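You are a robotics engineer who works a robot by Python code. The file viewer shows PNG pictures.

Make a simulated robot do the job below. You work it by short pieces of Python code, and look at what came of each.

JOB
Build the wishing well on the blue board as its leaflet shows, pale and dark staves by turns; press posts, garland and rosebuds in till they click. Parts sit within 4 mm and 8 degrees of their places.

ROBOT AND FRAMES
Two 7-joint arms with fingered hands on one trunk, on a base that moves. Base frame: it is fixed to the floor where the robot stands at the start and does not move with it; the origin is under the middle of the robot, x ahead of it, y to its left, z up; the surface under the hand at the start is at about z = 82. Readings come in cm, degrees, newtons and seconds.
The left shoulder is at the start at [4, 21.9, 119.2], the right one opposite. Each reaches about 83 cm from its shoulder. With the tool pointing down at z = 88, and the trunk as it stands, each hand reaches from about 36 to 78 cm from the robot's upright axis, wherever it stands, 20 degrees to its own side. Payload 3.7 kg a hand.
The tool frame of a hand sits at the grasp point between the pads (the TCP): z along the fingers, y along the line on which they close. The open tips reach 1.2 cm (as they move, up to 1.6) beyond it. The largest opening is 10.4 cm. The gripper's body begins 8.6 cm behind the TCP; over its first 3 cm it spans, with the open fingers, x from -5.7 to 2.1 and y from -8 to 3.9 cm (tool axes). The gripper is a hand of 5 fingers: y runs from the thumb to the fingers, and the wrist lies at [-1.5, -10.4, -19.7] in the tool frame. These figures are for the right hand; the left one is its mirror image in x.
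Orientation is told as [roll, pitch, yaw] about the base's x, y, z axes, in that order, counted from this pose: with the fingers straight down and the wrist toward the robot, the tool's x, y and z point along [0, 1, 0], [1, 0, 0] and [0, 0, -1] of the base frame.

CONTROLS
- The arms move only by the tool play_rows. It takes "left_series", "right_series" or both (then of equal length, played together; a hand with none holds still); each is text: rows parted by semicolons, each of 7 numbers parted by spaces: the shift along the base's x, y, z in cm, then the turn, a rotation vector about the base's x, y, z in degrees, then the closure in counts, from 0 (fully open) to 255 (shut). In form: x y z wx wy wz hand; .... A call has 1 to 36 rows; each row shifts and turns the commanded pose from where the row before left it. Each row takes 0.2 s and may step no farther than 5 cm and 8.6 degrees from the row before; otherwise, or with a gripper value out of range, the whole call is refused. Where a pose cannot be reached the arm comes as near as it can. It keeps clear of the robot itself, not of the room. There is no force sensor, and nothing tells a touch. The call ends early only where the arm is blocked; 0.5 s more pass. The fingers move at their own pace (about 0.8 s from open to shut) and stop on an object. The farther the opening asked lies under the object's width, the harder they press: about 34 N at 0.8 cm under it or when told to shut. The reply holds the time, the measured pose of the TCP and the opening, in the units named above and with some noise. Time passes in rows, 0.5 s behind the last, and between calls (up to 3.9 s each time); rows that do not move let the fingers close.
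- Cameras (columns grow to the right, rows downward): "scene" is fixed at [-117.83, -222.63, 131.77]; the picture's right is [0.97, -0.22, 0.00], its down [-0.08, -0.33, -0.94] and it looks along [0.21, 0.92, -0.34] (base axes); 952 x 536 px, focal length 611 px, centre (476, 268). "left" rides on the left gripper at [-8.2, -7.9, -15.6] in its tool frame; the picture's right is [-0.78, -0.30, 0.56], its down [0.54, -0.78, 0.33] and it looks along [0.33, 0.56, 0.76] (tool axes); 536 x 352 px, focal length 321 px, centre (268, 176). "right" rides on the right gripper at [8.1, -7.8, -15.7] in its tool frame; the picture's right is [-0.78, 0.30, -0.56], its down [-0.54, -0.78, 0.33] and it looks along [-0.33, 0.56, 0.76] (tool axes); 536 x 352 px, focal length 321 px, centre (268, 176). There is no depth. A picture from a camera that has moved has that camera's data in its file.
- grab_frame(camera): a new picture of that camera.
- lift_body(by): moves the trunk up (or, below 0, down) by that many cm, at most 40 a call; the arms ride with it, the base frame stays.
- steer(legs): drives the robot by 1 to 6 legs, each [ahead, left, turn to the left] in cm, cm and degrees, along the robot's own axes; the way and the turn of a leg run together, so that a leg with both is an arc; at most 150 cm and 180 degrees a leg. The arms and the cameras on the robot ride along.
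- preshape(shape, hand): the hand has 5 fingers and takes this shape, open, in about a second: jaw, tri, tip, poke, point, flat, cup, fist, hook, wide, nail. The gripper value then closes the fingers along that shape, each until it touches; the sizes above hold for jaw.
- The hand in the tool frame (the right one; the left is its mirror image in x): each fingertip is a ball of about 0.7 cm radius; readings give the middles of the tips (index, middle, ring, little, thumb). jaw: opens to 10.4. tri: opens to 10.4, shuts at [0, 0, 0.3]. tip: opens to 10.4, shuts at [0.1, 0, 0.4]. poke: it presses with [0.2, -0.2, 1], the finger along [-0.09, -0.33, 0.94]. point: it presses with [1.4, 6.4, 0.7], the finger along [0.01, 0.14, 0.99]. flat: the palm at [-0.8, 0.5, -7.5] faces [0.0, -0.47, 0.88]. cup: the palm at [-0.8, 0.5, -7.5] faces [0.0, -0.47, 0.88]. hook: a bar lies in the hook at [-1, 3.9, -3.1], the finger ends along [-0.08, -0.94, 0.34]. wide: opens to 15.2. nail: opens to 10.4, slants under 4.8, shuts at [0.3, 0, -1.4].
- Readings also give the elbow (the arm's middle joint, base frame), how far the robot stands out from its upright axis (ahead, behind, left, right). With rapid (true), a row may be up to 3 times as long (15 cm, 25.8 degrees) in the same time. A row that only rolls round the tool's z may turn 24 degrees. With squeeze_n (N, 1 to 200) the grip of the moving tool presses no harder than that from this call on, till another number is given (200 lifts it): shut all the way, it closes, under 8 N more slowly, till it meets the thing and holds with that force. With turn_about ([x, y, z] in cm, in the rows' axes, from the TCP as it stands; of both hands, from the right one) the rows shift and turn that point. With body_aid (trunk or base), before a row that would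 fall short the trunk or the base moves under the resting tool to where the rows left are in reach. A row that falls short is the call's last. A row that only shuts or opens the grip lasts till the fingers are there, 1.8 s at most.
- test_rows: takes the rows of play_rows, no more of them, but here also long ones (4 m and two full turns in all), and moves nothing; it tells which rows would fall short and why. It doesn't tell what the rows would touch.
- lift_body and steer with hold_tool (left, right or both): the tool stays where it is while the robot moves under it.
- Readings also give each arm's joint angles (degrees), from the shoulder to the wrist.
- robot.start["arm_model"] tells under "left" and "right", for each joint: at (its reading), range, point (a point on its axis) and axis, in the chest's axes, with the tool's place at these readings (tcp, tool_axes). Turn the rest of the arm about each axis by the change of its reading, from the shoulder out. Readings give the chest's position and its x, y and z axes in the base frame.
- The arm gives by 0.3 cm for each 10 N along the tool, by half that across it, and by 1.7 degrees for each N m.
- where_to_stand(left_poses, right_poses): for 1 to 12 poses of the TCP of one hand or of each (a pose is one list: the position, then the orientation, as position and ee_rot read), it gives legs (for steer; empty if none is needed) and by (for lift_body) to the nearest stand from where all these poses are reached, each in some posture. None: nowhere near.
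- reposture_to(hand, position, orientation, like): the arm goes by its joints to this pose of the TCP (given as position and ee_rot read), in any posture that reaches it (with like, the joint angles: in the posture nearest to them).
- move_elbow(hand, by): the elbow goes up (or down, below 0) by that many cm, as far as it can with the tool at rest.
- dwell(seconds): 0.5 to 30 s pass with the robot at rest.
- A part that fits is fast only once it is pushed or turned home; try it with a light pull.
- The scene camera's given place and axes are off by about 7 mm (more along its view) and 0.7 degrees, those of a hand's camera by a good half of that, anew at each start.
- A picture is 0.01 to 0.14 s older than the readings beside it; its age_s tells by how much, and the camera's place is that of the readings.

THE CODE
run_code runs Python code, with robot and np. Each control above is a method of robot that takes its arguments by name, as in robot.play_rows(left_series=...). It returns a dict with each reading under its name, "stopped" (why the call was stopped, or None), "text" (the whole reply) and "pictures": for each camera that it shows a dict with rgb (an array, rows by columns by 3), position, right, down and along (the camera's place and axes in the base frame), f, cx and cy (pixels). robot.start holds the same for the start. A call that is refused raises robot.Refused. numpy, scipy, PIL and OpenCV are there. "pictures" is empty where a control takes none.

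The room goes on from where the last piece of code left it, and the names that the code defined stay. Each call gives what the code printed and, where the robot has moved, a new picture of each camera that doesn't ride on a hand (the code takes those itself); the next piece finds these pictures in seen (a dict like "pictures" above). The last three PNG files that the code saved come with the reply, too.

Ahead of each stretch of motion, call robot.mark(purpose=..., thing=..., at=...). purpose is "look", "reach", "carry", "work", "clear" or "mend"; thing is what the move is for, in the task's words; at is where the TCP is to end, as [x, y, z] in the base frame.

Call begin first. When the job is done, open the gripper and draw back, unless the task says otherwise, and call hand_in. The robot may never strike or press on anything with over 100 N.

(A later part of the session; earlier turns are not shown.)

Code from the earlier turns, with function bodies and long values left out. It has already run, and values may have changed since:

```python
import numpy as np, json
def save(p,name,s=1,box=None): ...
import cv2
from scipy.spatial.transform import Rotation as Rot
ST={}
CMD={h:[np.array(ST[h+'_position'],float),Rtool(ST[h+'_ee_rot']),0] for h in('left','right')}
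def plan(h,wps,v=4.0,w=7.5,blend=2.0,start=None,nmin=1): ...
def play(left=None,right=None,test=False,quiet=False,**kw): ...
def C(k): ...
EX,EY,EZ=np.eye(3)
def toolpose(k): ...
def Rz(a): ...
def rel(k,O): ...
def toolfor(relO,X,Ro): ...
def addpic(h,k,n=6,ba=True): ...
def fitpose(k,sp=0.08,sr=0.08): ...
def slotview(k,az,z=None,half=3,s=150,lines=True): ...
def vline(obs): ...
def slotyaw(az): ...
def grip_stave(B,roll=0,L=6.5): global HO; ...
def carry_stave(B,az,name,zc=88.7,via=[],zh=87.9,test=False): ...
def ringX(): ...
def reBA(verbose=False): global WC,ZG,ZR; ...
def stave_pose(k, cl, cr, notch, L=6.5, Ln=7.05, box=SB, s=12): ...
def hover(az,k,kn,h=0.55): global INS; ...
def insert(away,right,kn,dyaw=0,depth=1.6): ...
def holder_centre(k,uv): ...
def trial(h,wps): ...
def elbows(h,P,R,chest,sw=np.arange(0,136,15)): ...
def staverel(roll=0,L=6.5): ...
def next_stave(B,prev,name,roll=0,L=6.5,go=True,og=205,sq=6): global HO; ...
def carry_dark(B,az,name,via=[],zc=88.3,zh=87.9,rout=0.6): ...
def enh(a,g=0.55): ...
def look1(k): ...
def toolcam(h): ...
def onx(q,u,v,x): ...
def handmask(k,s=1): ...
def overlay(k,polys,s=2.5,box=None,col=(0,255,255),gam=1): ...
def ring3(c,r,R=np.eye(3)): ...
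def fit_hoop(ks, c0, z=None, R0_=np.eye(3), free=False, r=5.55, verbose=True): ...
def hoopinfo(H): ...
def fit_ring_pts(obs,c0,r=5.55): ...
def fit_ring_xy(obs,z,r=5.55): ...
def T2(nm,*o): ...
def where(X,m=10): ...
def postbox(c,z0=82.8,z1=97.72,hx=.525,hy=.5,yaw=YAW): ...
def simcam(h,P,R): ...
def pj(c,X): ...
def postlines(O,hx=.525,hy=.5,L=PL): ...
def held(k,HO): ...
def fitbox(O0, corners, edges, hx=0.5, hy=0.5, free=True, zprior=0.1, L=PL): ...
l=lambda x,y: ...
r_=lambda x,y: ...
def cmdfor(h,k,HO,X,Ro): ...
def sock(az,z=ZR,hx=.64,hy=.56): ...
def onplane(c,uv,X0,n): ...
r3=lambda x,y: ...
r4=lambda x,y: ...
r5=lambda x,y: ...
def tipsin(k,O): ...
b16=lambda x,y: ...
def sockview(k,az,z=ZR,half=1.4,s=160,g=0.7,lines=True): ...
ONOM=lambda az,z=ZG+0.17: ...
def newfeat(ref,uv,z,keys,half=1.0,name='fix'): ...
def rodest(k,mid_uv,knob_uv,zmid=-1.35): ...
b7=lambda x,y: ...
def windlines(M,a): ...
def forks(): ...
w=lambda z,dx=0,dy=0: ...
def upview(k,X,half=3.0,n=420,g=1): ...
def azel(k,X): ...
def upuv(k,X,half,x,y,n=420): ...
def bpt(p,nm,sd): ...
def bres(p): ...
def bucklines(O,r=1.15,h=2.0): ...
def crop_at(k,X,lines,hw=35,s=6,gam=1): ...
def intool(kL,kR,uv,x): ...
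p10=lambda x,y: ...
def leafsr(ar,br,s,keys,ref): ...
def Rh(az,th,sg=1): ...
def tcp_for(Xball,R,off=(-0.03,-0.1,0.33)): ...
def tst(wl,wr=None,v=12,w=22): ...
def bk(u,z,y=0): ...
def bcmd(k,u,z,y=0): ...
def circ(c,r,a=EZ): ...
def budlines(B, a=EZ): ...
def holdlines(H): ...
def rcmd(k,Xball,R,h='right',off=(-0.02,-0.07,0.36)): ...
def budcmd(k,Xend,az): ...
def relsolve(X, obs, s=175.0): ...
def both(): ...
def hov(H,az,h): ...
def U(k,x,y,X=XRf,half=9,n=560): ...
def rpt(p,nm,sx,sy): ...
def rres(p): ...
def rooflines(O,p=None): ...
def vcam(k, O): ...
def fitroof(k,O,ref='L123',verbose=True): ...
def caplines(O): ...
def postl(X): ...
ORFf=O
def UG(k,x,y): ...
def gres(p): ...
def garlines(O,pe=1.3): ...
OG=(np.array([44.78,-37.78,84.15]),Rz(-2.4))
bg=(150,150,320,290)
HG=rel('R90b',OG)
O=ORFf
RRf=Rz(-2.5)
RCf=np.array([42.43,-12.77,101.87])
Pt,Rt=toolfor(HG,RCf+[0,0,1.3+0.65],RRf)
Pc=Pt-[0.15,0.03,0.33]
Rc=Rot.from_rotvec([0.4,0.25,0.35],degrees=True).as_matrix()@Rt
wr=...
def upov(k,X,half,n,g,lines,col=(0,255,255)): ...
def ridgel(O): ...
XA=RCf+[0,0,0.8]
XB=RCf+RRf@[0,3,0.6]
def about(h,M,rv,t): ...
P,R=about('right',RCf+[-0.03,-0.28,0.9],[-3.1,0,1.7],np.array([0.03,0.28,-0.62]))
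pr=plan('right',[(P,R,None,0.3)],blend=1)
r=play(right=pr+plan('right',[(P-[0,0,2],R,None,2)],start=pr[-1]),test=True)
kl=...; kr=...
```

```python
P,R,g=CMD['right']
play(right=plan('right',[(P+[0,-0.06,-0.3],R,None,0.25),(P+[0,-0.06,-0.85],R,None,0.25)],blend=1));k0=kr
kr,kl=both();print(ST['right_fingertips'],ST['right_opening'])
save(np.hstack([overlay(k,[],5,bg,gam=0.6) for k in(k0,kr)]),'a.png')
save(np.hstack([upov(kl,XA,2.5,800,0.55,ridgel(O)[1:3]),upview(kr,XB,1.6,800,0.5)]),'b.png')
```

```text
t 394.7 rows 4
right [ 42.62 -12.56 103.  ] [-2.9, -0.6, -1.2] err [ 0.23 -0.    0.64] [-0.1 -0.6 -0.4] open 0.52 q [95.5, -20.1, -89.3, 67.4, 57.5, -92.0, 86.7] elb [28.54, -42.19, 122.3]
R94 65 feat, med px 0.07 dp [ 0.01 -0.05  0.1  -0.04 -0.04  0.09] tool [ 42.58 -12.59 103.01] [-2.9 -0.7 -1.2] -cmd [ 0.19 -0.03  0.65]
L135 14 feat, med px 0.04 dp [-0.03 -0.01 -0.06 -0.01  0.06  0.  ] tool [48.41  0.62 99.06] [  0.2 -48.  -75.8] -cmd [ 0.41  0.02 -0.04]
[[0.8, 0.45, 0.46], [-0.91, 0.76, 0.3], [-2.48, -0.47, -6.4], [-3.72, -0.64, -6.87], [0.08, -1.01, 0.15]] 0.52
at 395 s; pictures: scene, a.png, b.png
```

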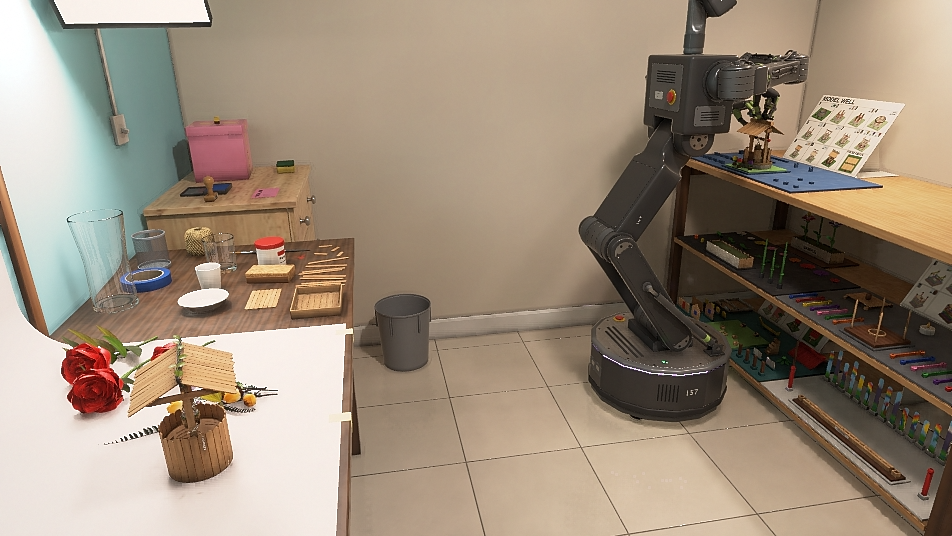

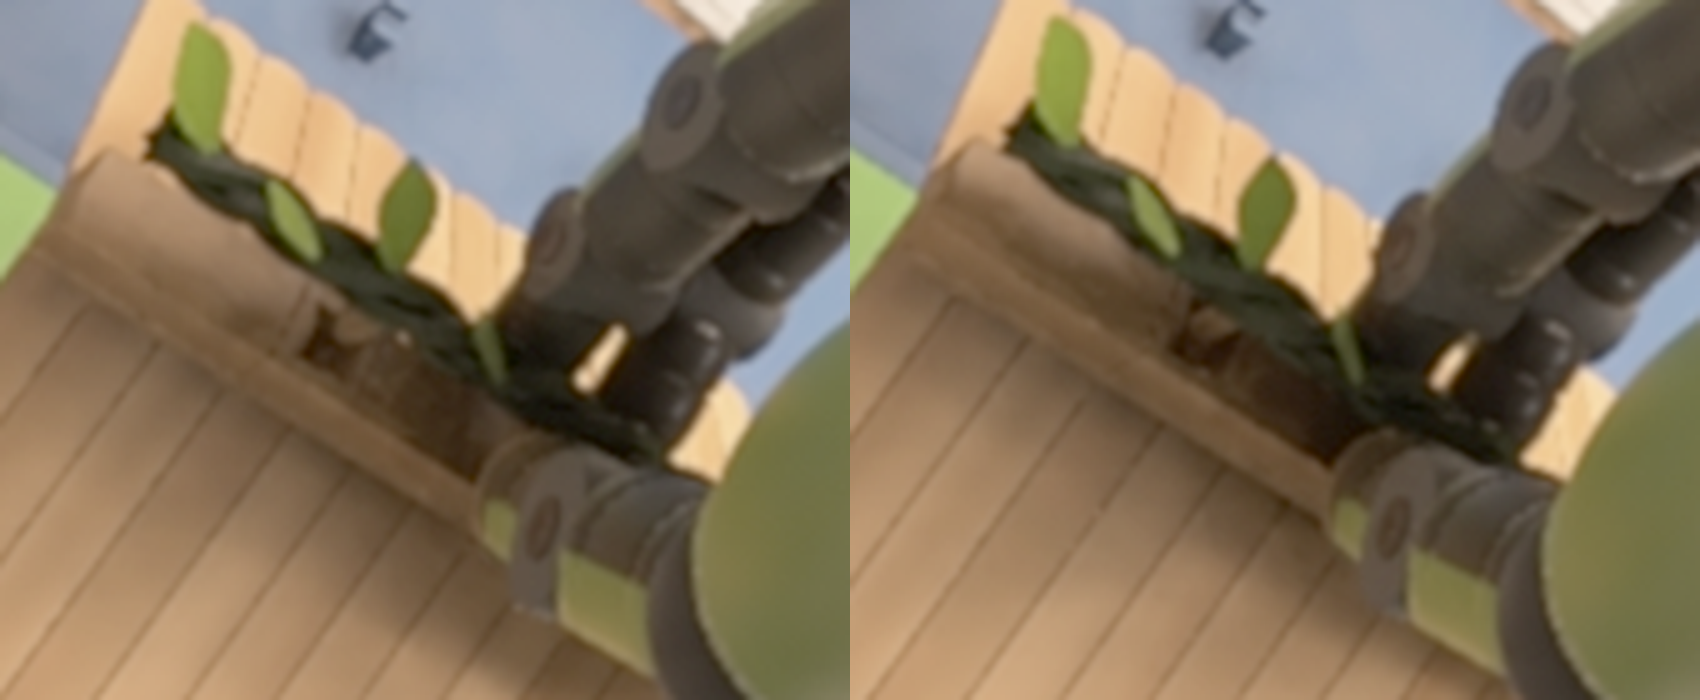

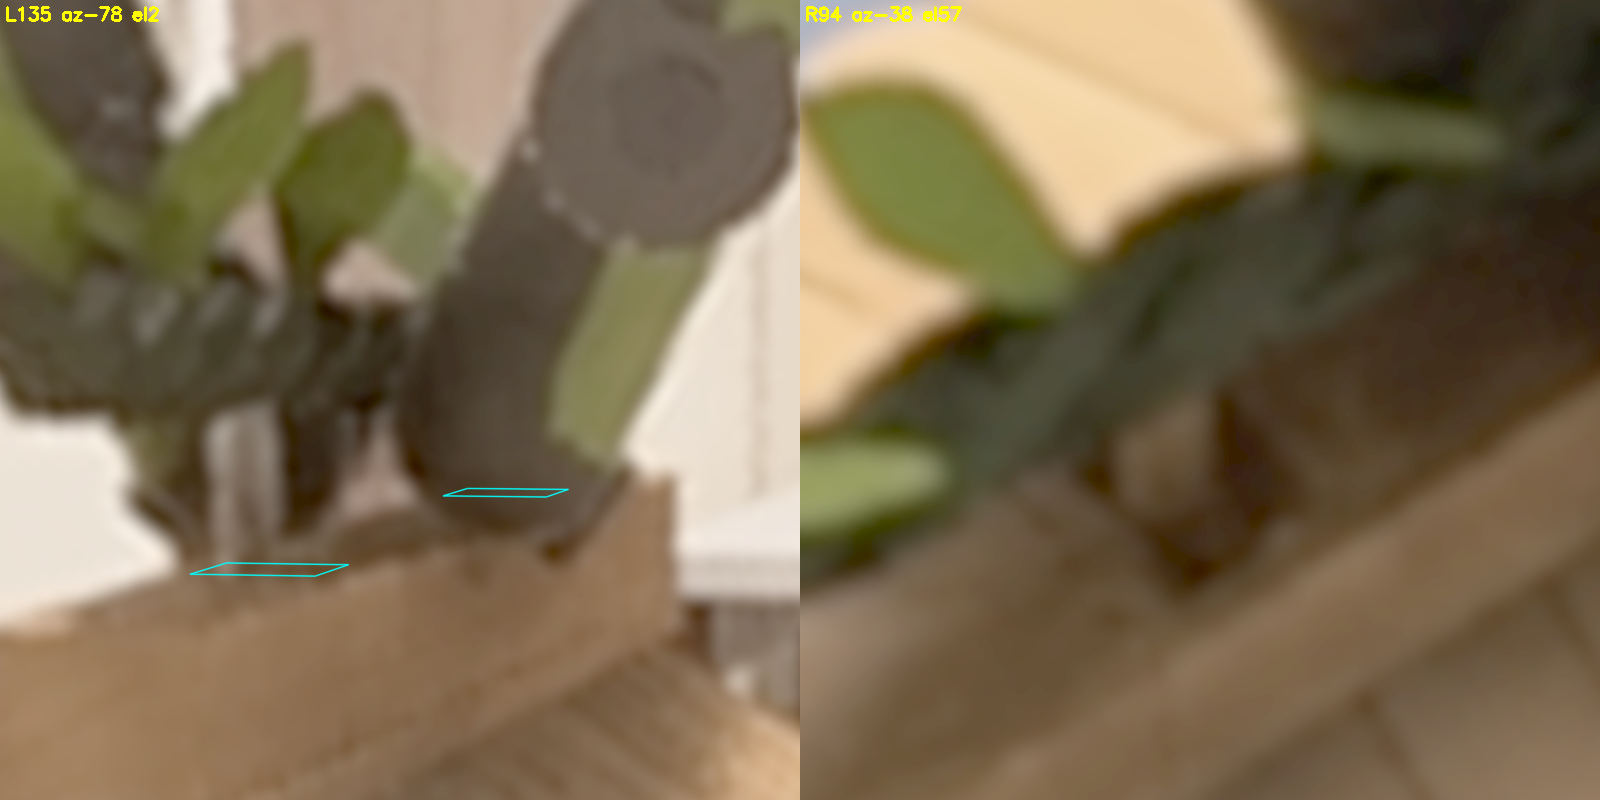

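```python
P,R,g=CMD['right']
play(right=plan('right',[(P+[-0.1,0.0,0.14],R,None,0.2)],blend=1));k0=kr
kr,kl=both();print(ST['right_fingertips'],ST['right_opening'])
save(np.hstack([overlay(k,[],5,bg,gam=0.6) for k in(k0,kr)]),'a.png')
save(np.hstack([upov(kl,XA,2.5,800,0.45,ridgel(O)[1:3]),upview(kr,XB,1.6,800,0.5)]),'b.png')
```

```text
t 395.7 rows 2
right [ 42.46 -12.59 102.99] [-2.9, -0.6, -1.2] err [ 0.17 -0.03  0.49] [-0.1 -0.6 -0.4] open 0.52 q [95.5, -20.0, -89.2, 67.9, 57.4, -92.3, 87.0] elb [28.24, -42.41, 122.26]
R95 65 feat, med px 0.06 dp [-0.06  0.01  0.03  0.01  0.01  0.11] tool [ 42.5  -12.61 103.06] [-2.9 -0.6 -1.2] -cmd [ 0.2  -0.05  0.56]
L136 14 feat, med px 0.05 dp [-0.04 -0.01 -0.06 -0.01  0.05 -0.01] tool [48.42  0.63 99.06] [  0.2 -48.  -75.8] -cmd [ 0.42  0.03 -0.04]
[[0.88, 0.49, 0.45], [-0.9, 0.68, 0.26], [-2.48, -0.47, -6.4], [-3.72, -0.64, -6.87], [-0.05, -0.99, 0.26]] 0.46
at 396 s; pictures: scene, a.png, b.png
```

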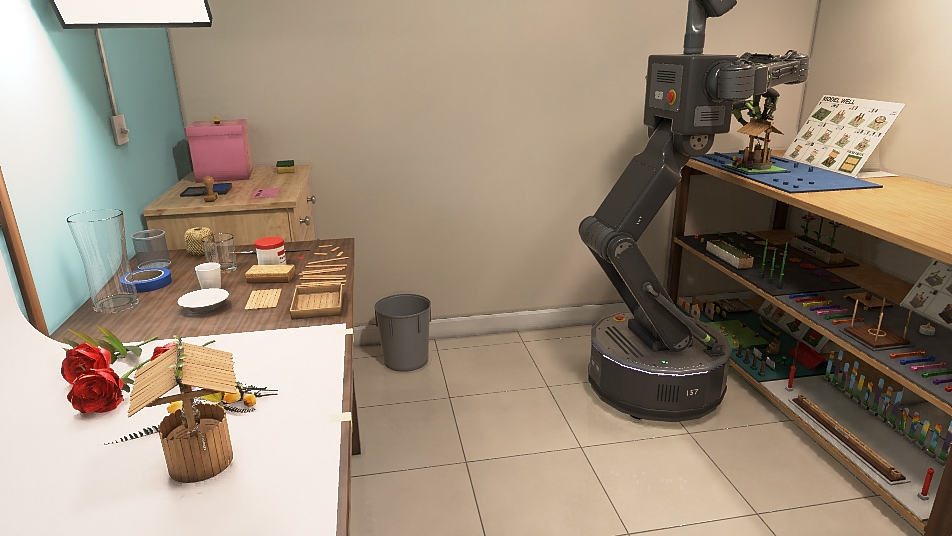

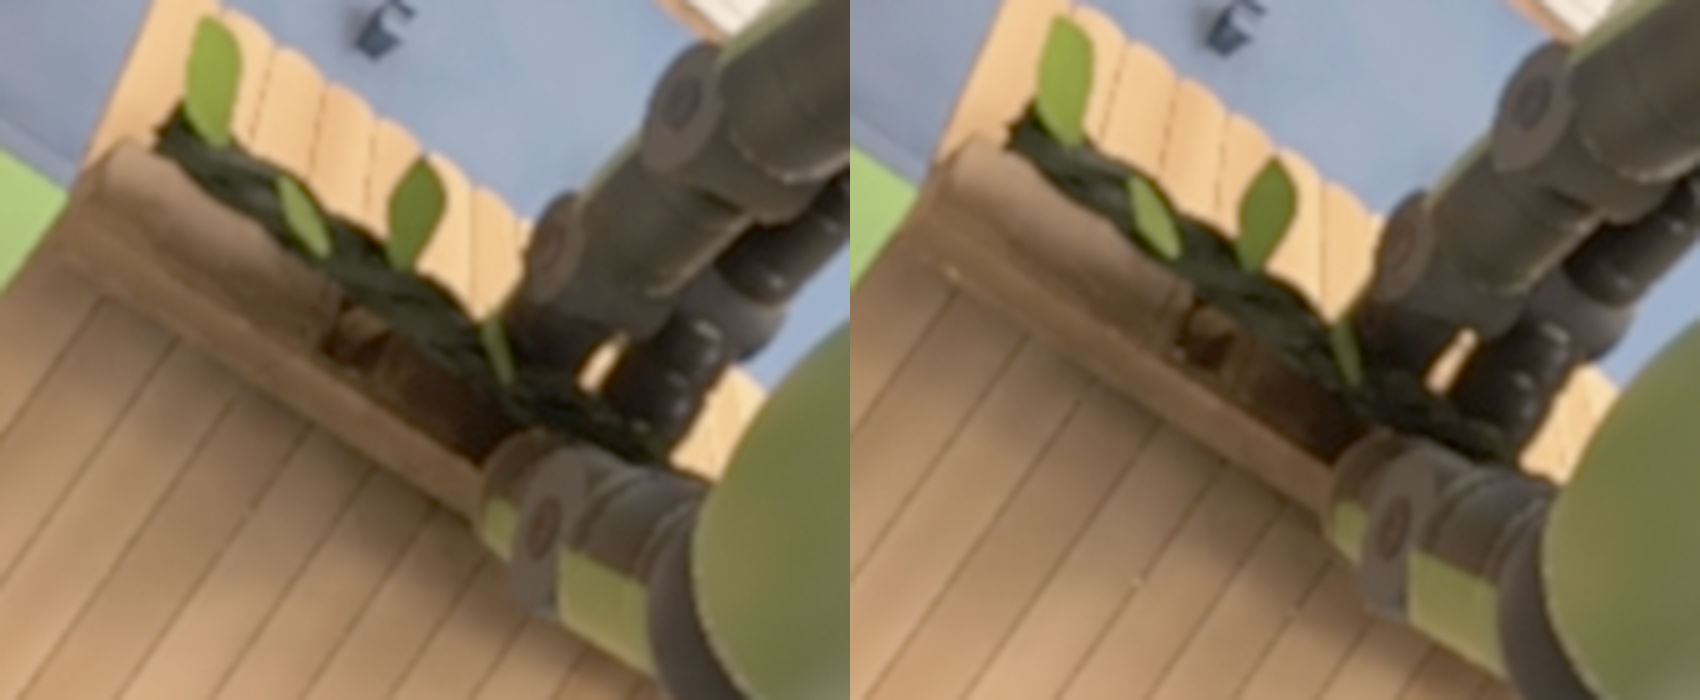

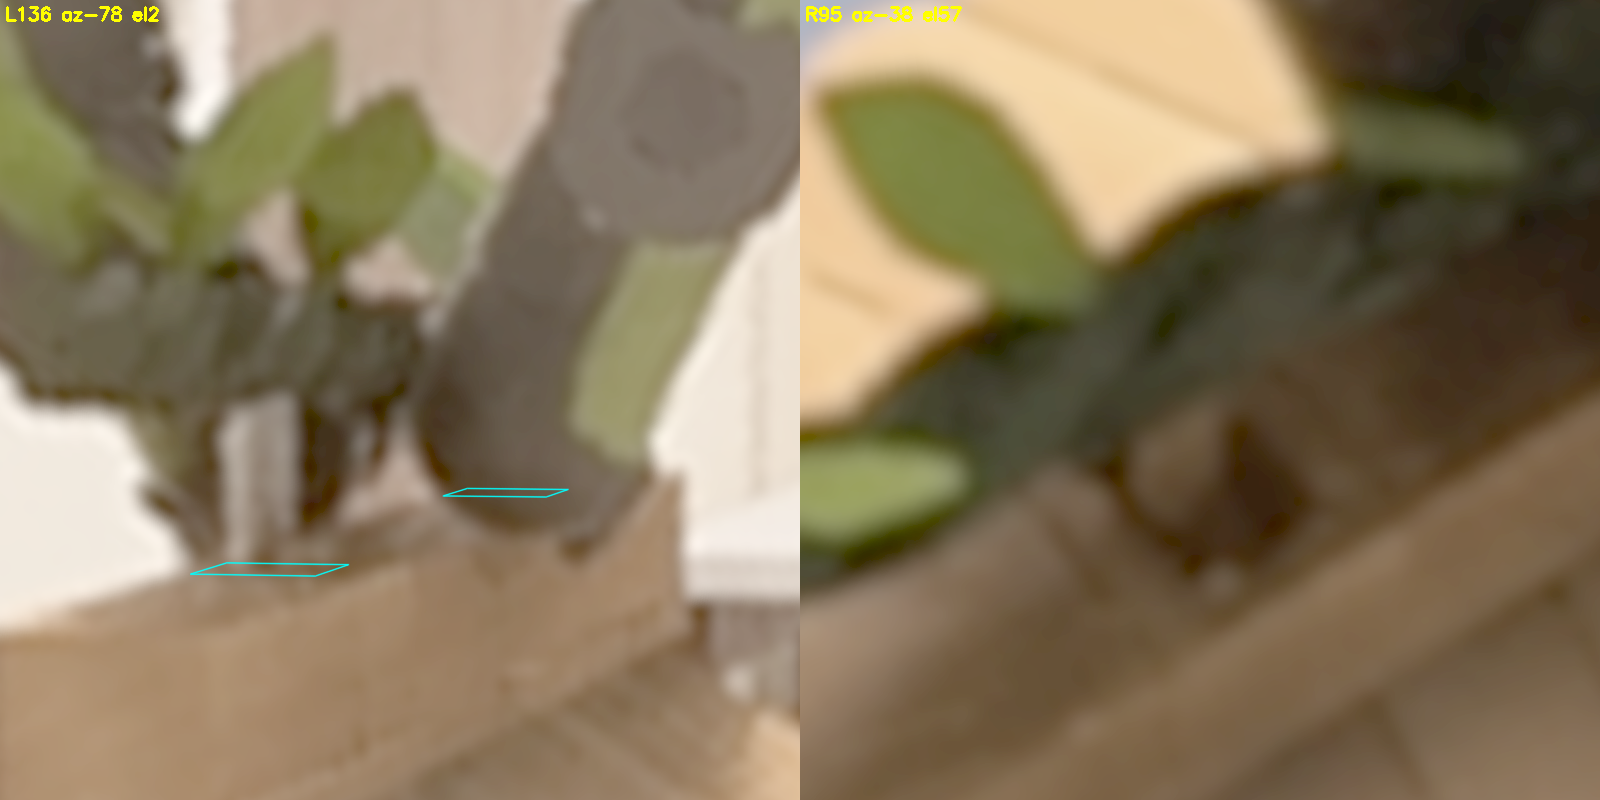

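```python
P,R,g=CMD['right']
play(right=plan('right',[(P+[0,-0.03,0.14],R,None,0.2),(P+[-0.07,-0.14,0.14],R,None,0.2)],blend=1));k0=kr
kr,kl=both();print(ST['right_fingertips'],ST['right_opening'])
save(np.hstack([overlay(k,[],5,bg,gam=0.6) for k in(k0,kr)]),'a.png')
save(np.hstack([upov(kl,XA,2.5,800,0.45,ridgel(O)[1:3]),upview(kr,XB,1.6,800,0.5)]),'b.png')
```

```text
t 396.8 rows 2
right [ 42.25 -12.54 103.08] [-3.0, -0.5, -1.2] err [0.03 0.16 0.44] [-0.2 -0.5 -0.4] open 0.45 q [95.6, -19.9, -89.1, 68.2, 57.5, -92.4, 87.1] elb [28.24, -42.41, 122.26]
R96 64 feat, med px 0.07 dp [-0.08 -0.07  0.01 -0.04  0.05  0.08] tool [ 42.45 -12.61 103.09] [-3.  -0.5 -1.2] -cmd [0.23 0.09 0.45]
L137 14 feat, med px 0.04 dp [-0.04 -0.01 -0.06 -0.01  0.05 -0.01] tool [48.41  0.65 99.06] [  0.2 -48.  -75.8] -cmd [ 0.41  0.05 -0.04]
[[0.88, 0.49, 0.45], [-0.9, 0.68, 0.26], [-2.48, -0.47, -6.4], [-3.72, -0.64, -6.87], [-0.05, -0.99, 0.26]] 0.45
at 397 s; pictures: scene, a.png, b.png
```

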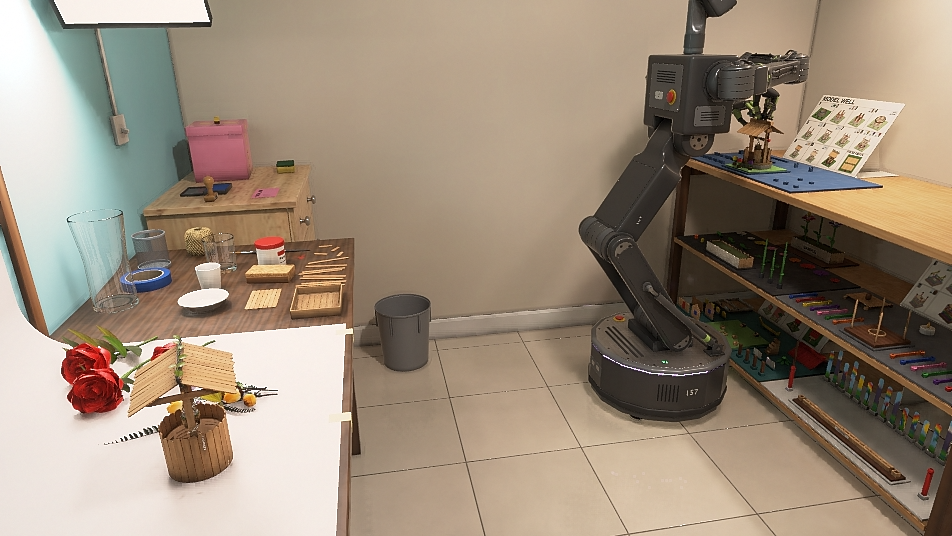

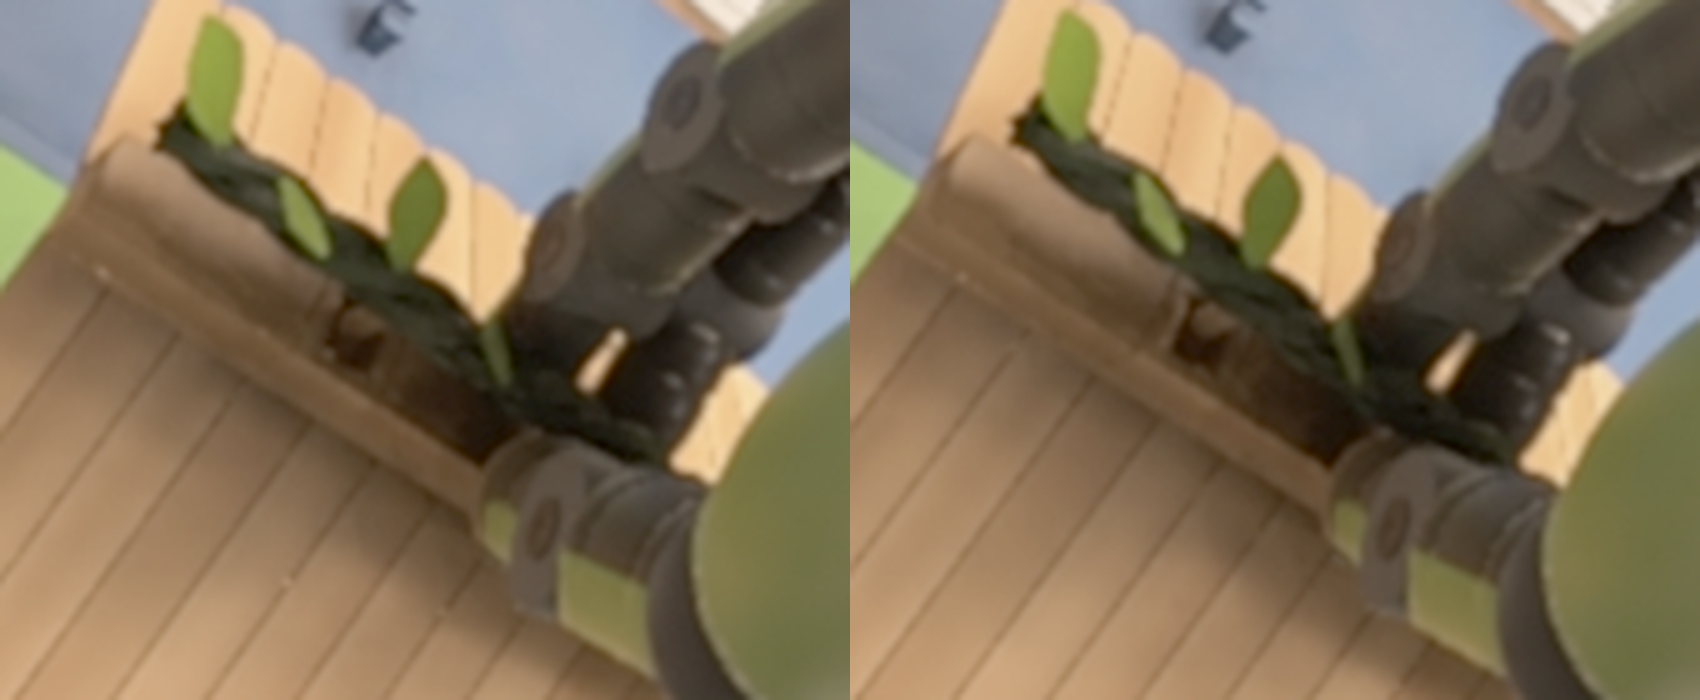

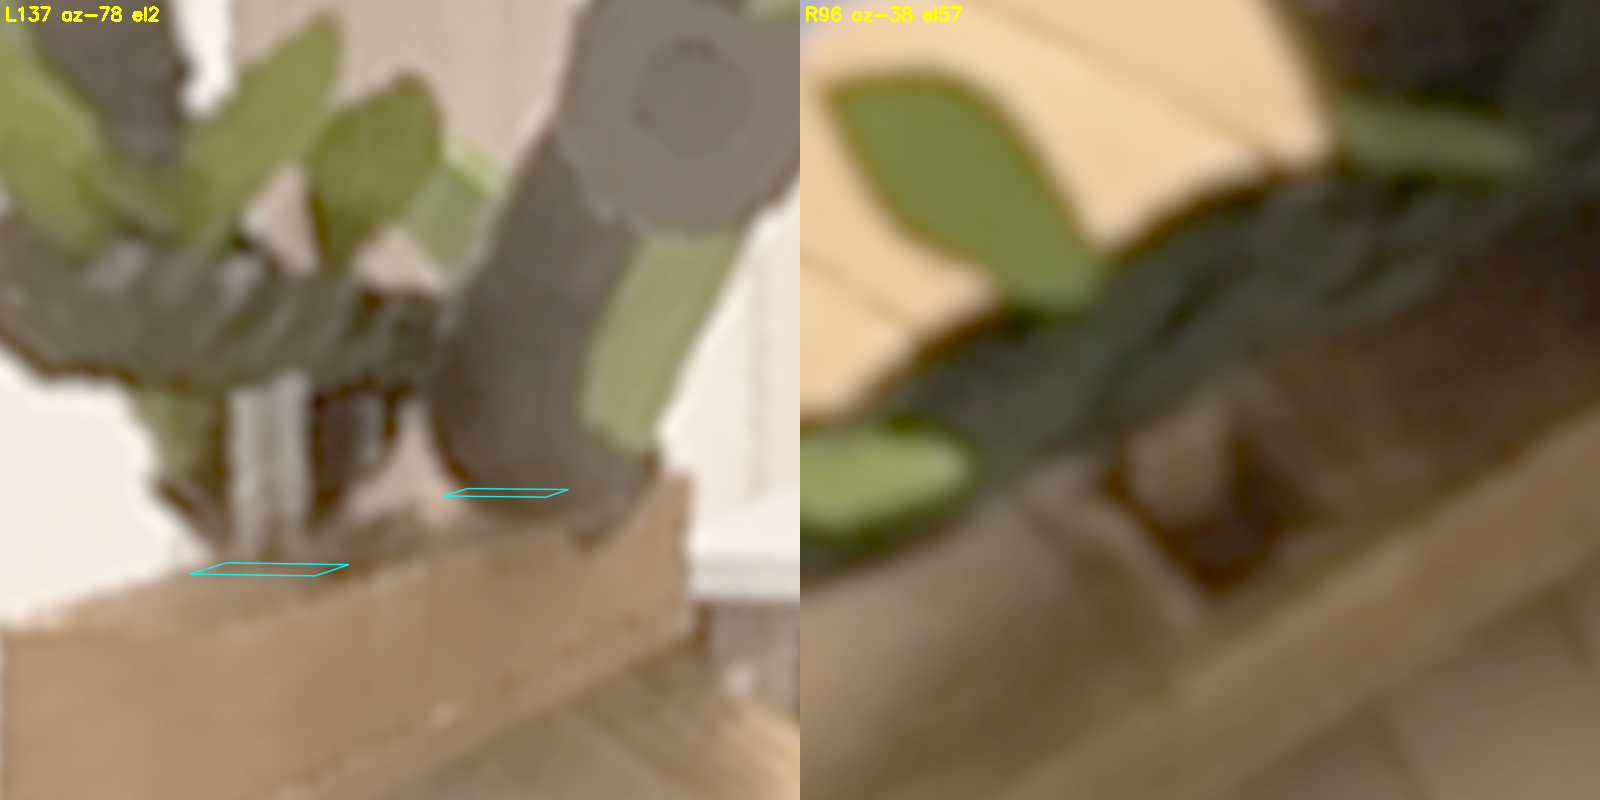

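```python
P,R,g=CMD['right']
P=P+[0,-0.04,-0.03]
play(right=[[P,R,227],[P,R,227],[P,R,227]]);k0=kr
kr,kl=both();print(ST['right_fingertips'],ST['right_opening'])
save(np.hstack([overlay(k,[],5,bg,gam=0.6) for k in(k0,kr)]),'a.png')
save(np.hstack([upov(kl,XA,2.5,800,0.45,ridgel(O)[1:3]),upview(kr,XB,1.6,800,0.5)]),'b.png')
```

```text
t 398.5 rows 3
right [ 42.33 -12.7  102.95] [-3.0, -0.3, -1.1] err [0.11 0.04 0.34] [-0.2 -0.3 -0.3] open 0.92 q [95.4, -19.6, -89.1, 68.5, 57.6, -92.5, 87.0] elb [28.57, -42.58, 122.41]
R97 60 feat, med px 0.05 dp [-0.04 -0.02  0.02 -0.01  0.01  0.06] tool [ 42.41 -12.81 103.01] [-3.  -0.3 -1.1] -cmd [ 0.19 -0.07  0.4 ]
L138 14 feat, med px 0.04 dp [-0.04 -0.01 -0.06 -0.01  0.05 -0.  ] tool [48.42  0.63 99.06] [  0.2 -48.  -75.8] -cmd [ 0.42  0.03 -0.04]
[[0.93, 0.95, 0.38], [-0.87, 0.97, 0.22], [-2.48, -0.47, -6.4], [-3.72, -0.64, -6.87], [0.08, -1.15, 0.21]] 0.93
at 399 s; pictures: scene, a.png, b.png
```

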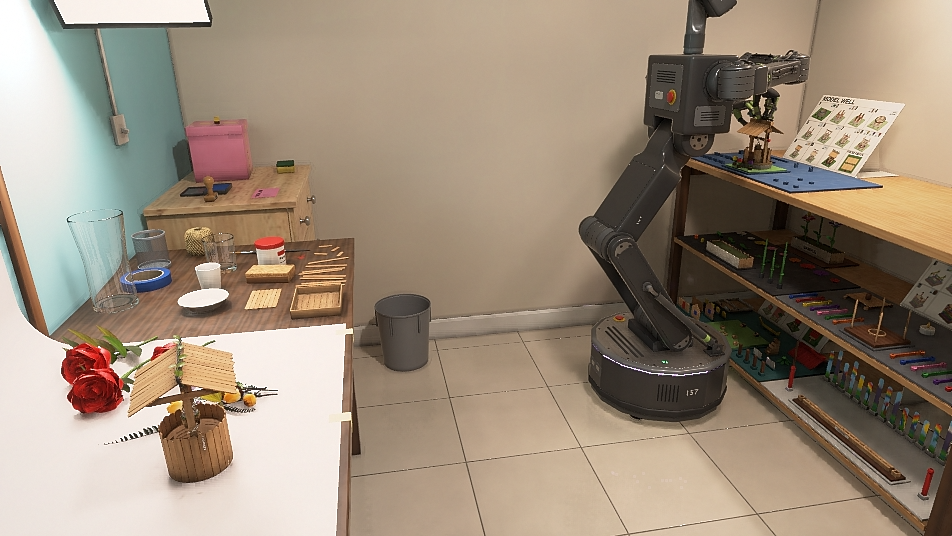

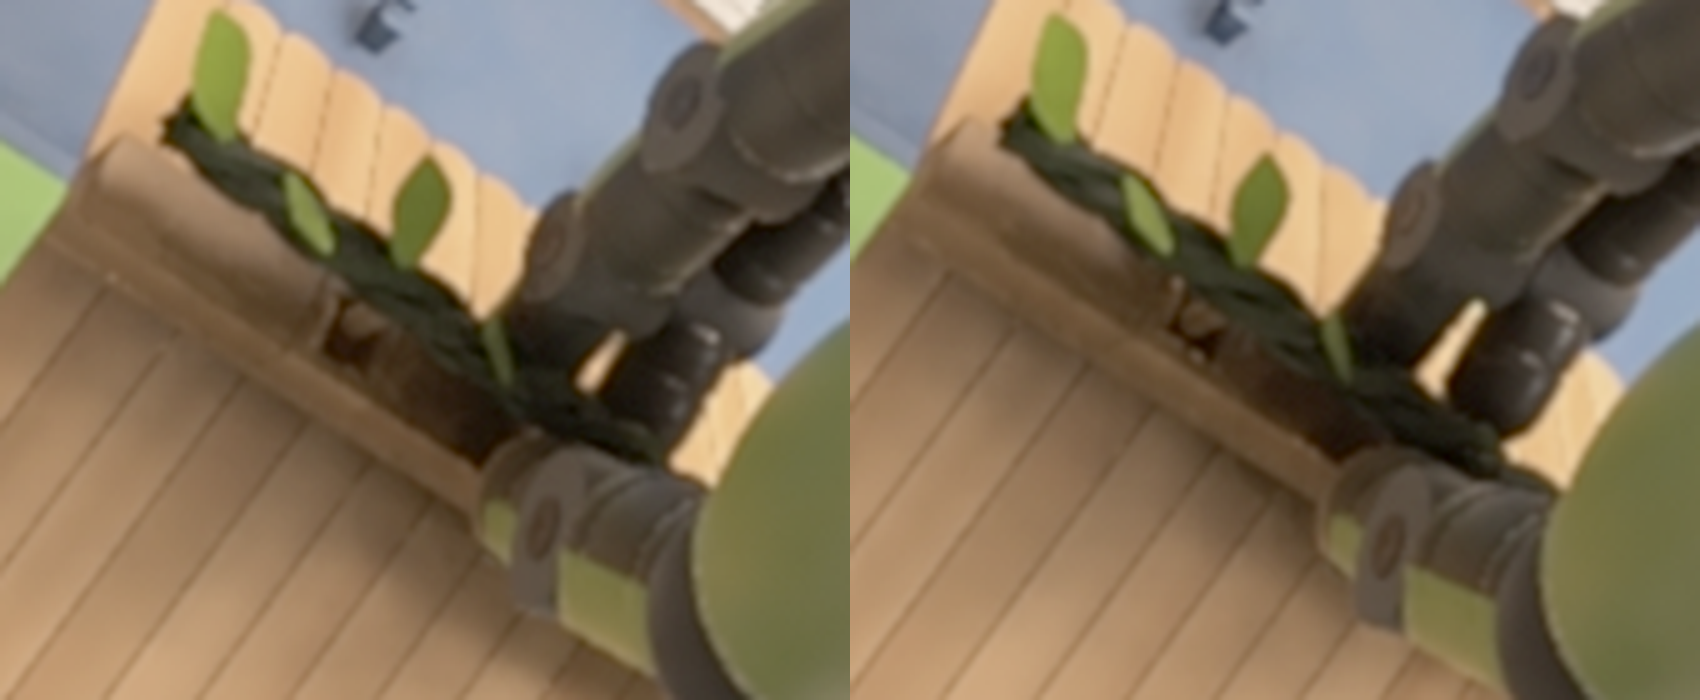

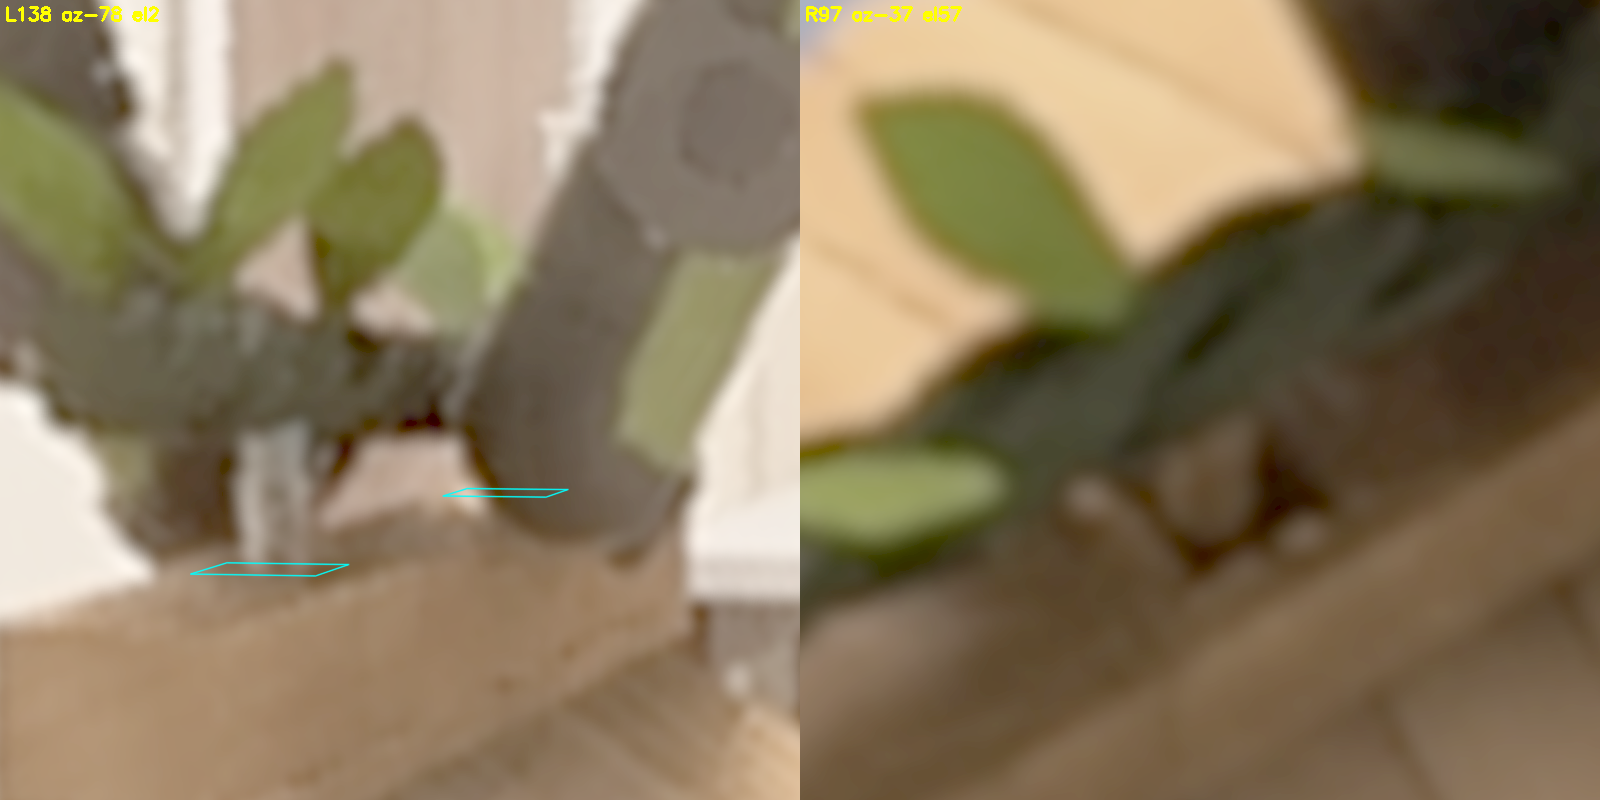

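```python
P,R,g=CMD['right']
play(right=[[P,R,215],[P,R,215]]);k0=kr
kr,kl=both();print(ST['right_fingertips'],ST['right_opening'])
save(np.hstack([overlay(k,[],5,bg,gam=0.6) for k in(k0,kr)]),'a.png')
save(np.hstack([upov(kl,XA,2.5,800,0.45,ridgel(O)[1:3]),upview(kr,XB,1.6,800,0.5)]),'b.png')
```

```text
t 400.3 rows 2
right [ 42.32 -12.68 102.93] [-3.0, -0.3, -1.1] err [0.1  0.06 0.32] [-0.2 -0.3 -0.3] open 1.46 q [95.4, -19.6, -89.1, 68.5, 57.6, -92.5, 87.0] elb [28.64, -42.63, 122.09]
R98 60 feat, med px 0.07 dp [-0.05 -0.01  0.02 -0.01  0.01  0.07] tool [ 42.4  -12.8  103.01] [-3.  -0.3 -1.1] -cmd [ 0.17 -0.06  0.39]
L139 14 feat, med px 0.04 dp [-0.03 -0.01 -0.06 -0.01  0.06  0.  ] tool [48.42  0.64 99.05] [  0.2 -48.  -75.8] -cmd [ 0.42  0.04 -0.05]
[[0.94, 1.46, 0.44], [-0.91, 1.5, 0.41], [-2.49, -0.62, -5.64], [-3.66, -0.76, -6.23], [0.0, -1.6, 0.31]] 1.47
at 401 s; pictures: scene, a.png, b.png
```

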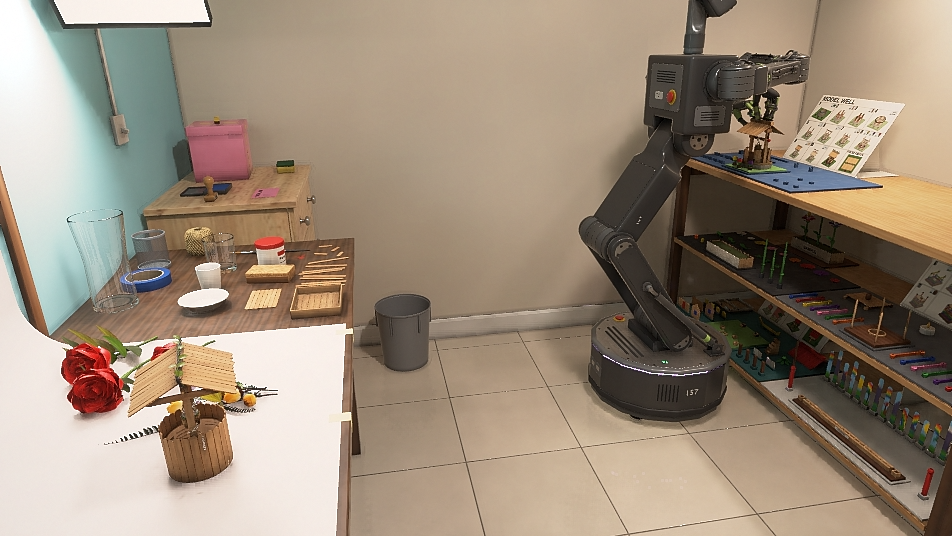

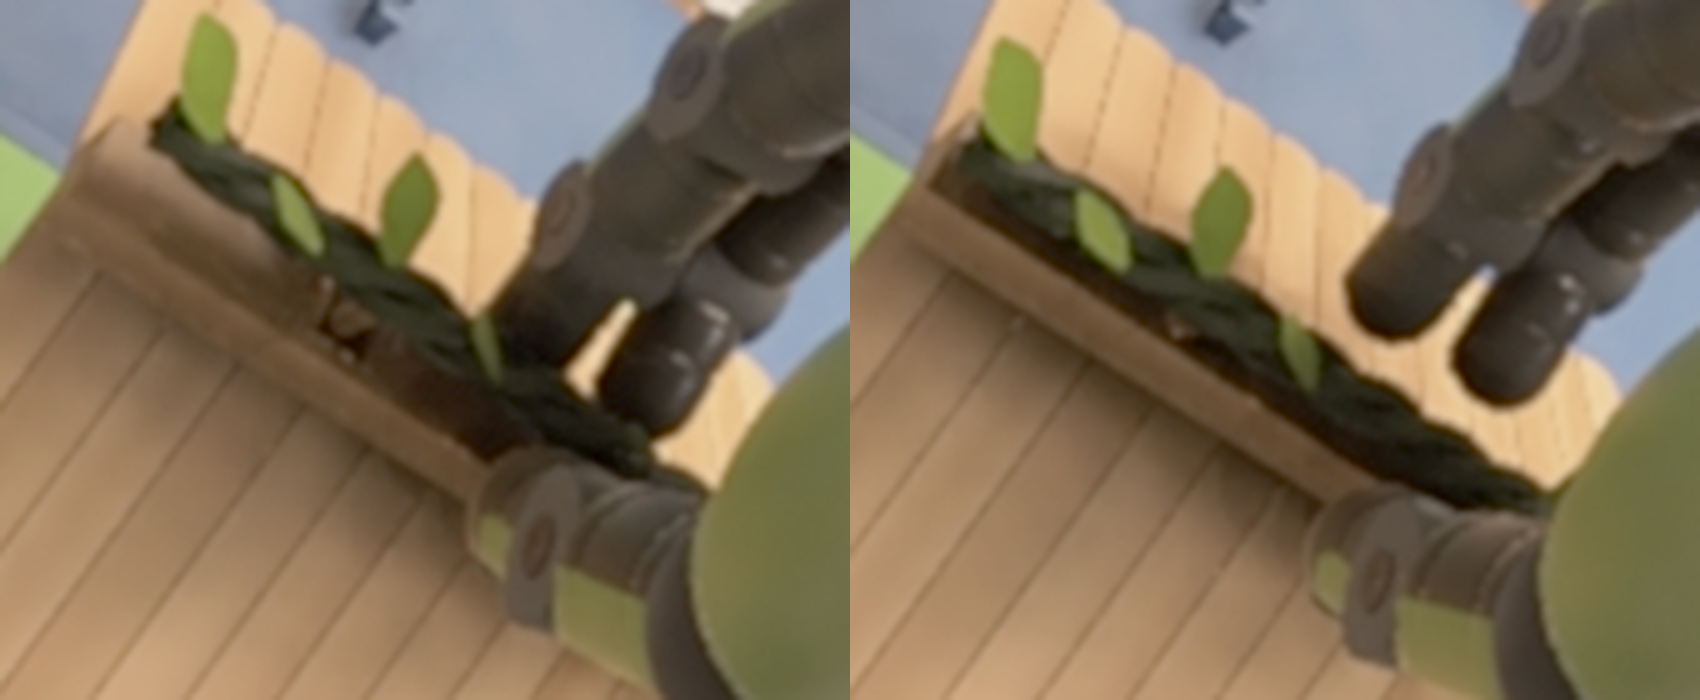

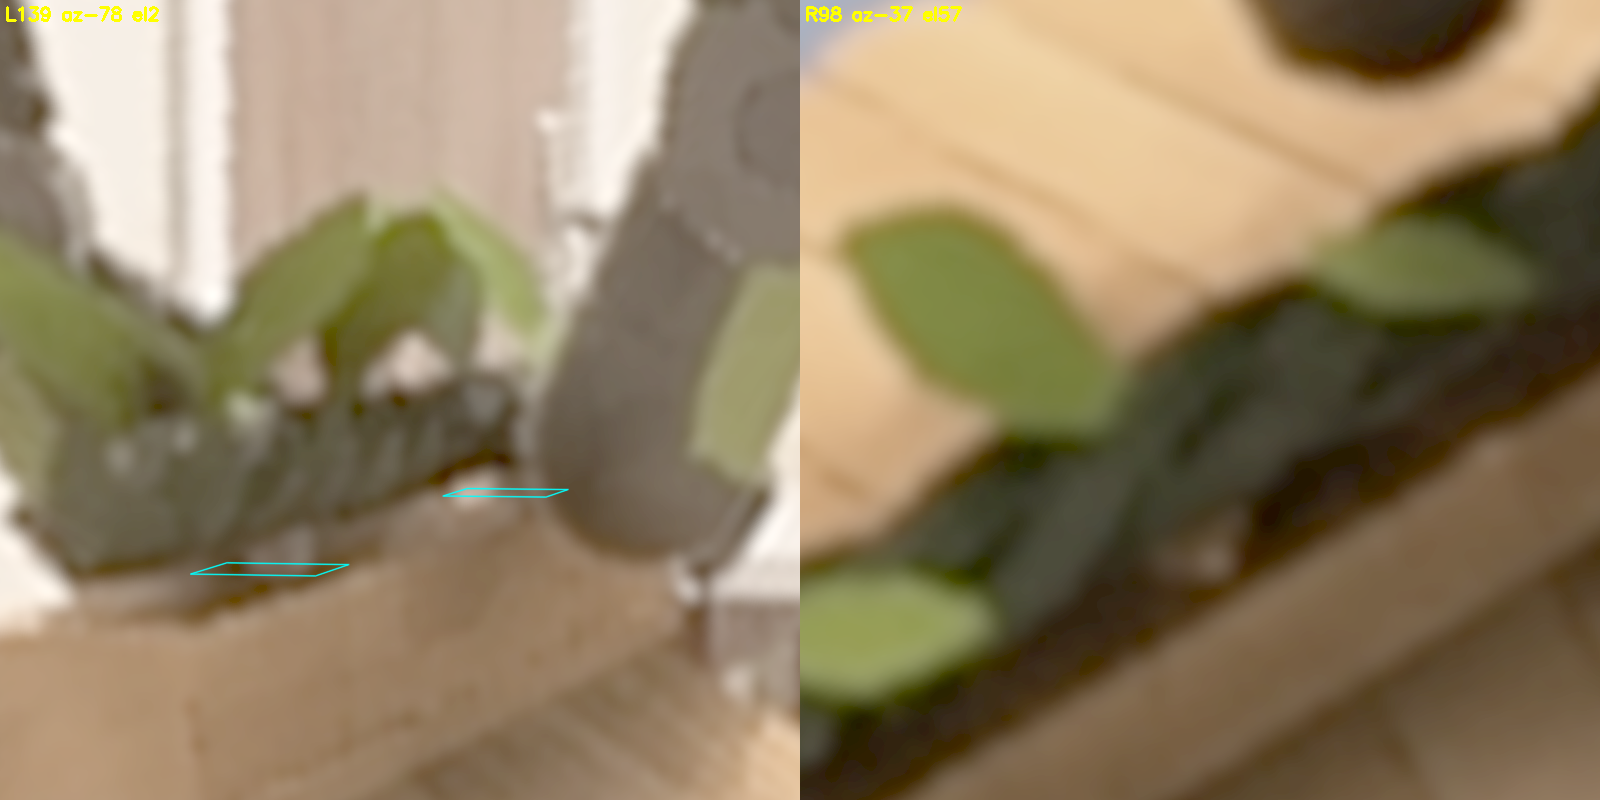

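```python
robot.mark(purpose='work',thing='garland',at=[42.38,-12.78,103.2])
P,R,g=CMD['right'];R2=Rot.from_rotvec([2.9,0.2,-1.0],degrees=True).as_matrix()@R
P2=P+[-0.02,0.02,1.15]
pr=plan('right',[(P2,R2,215,0.6)],blend=1)+[[P2,R2,215],[P2,R2,255]]
play(right=pr,squeeze_n=25)
kr,kl=both();print(ST['right_fingertips'],ST['right_opening'])
Pa,Ra=toolpose(kr);tp=np.array(ST['right_fingertips'])[[0,1,4]];print(((Pa+tp@Ra.T-RCf)@RRf).round(2))
save(overlay(kr,[],5,bg,gam=0.6),'a.png')
save(np.hstack([upov(kl,XA,2.5,800,0.45,ridgel(O)[1:3]),upview(kl,RCf+[0,0,-3],9,800,0.7)]),'b.png')
```

```text
t 403.0 rows 5
right [ 42.28 -12.59 104.13] [-0.4, -0.1, -2.2] err [0.08 0.13 0.37] [-0.5 -0.3 -0.4] open 0.0 q [95.9, -18.5, -87.3, 69.9, 57.8, -92.8, 88.8] elb [28.92, -43.18, 122.44]
R99 66 feat, med px 0.05 dp [-0.05 -0.02  0.07 -0.05 -0.01  0.07] tool [ 42.34 -12.76 104.14] [-0.5 -0.1 -2.3] -cmd [ 0.13 -0.04  0.38]
L140 14 feat, med px 0.04 dp [-0.04 -0.01 -0.06 -0.02  0.06  0.  ] tool [48.42  0.64 99.05] [  0.2 -48.  -75.8] -cmd [ 0.42  0.04 -0.05]
[[0.98, 0.25, 0.38], [-1.07, -0.03, 0.23], [-2.56, -0.62, -6.25], [-3.62, -0.68, -6.8], [0.11, 0.21, 0.09]] 0.0
[[ 0.16  0.98  1.88]
 [-0.12 -1.07  2.05]
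 [ 0.12  0.12  2.18]]
at 404 s; pictures: scene, a.png, b.png
```

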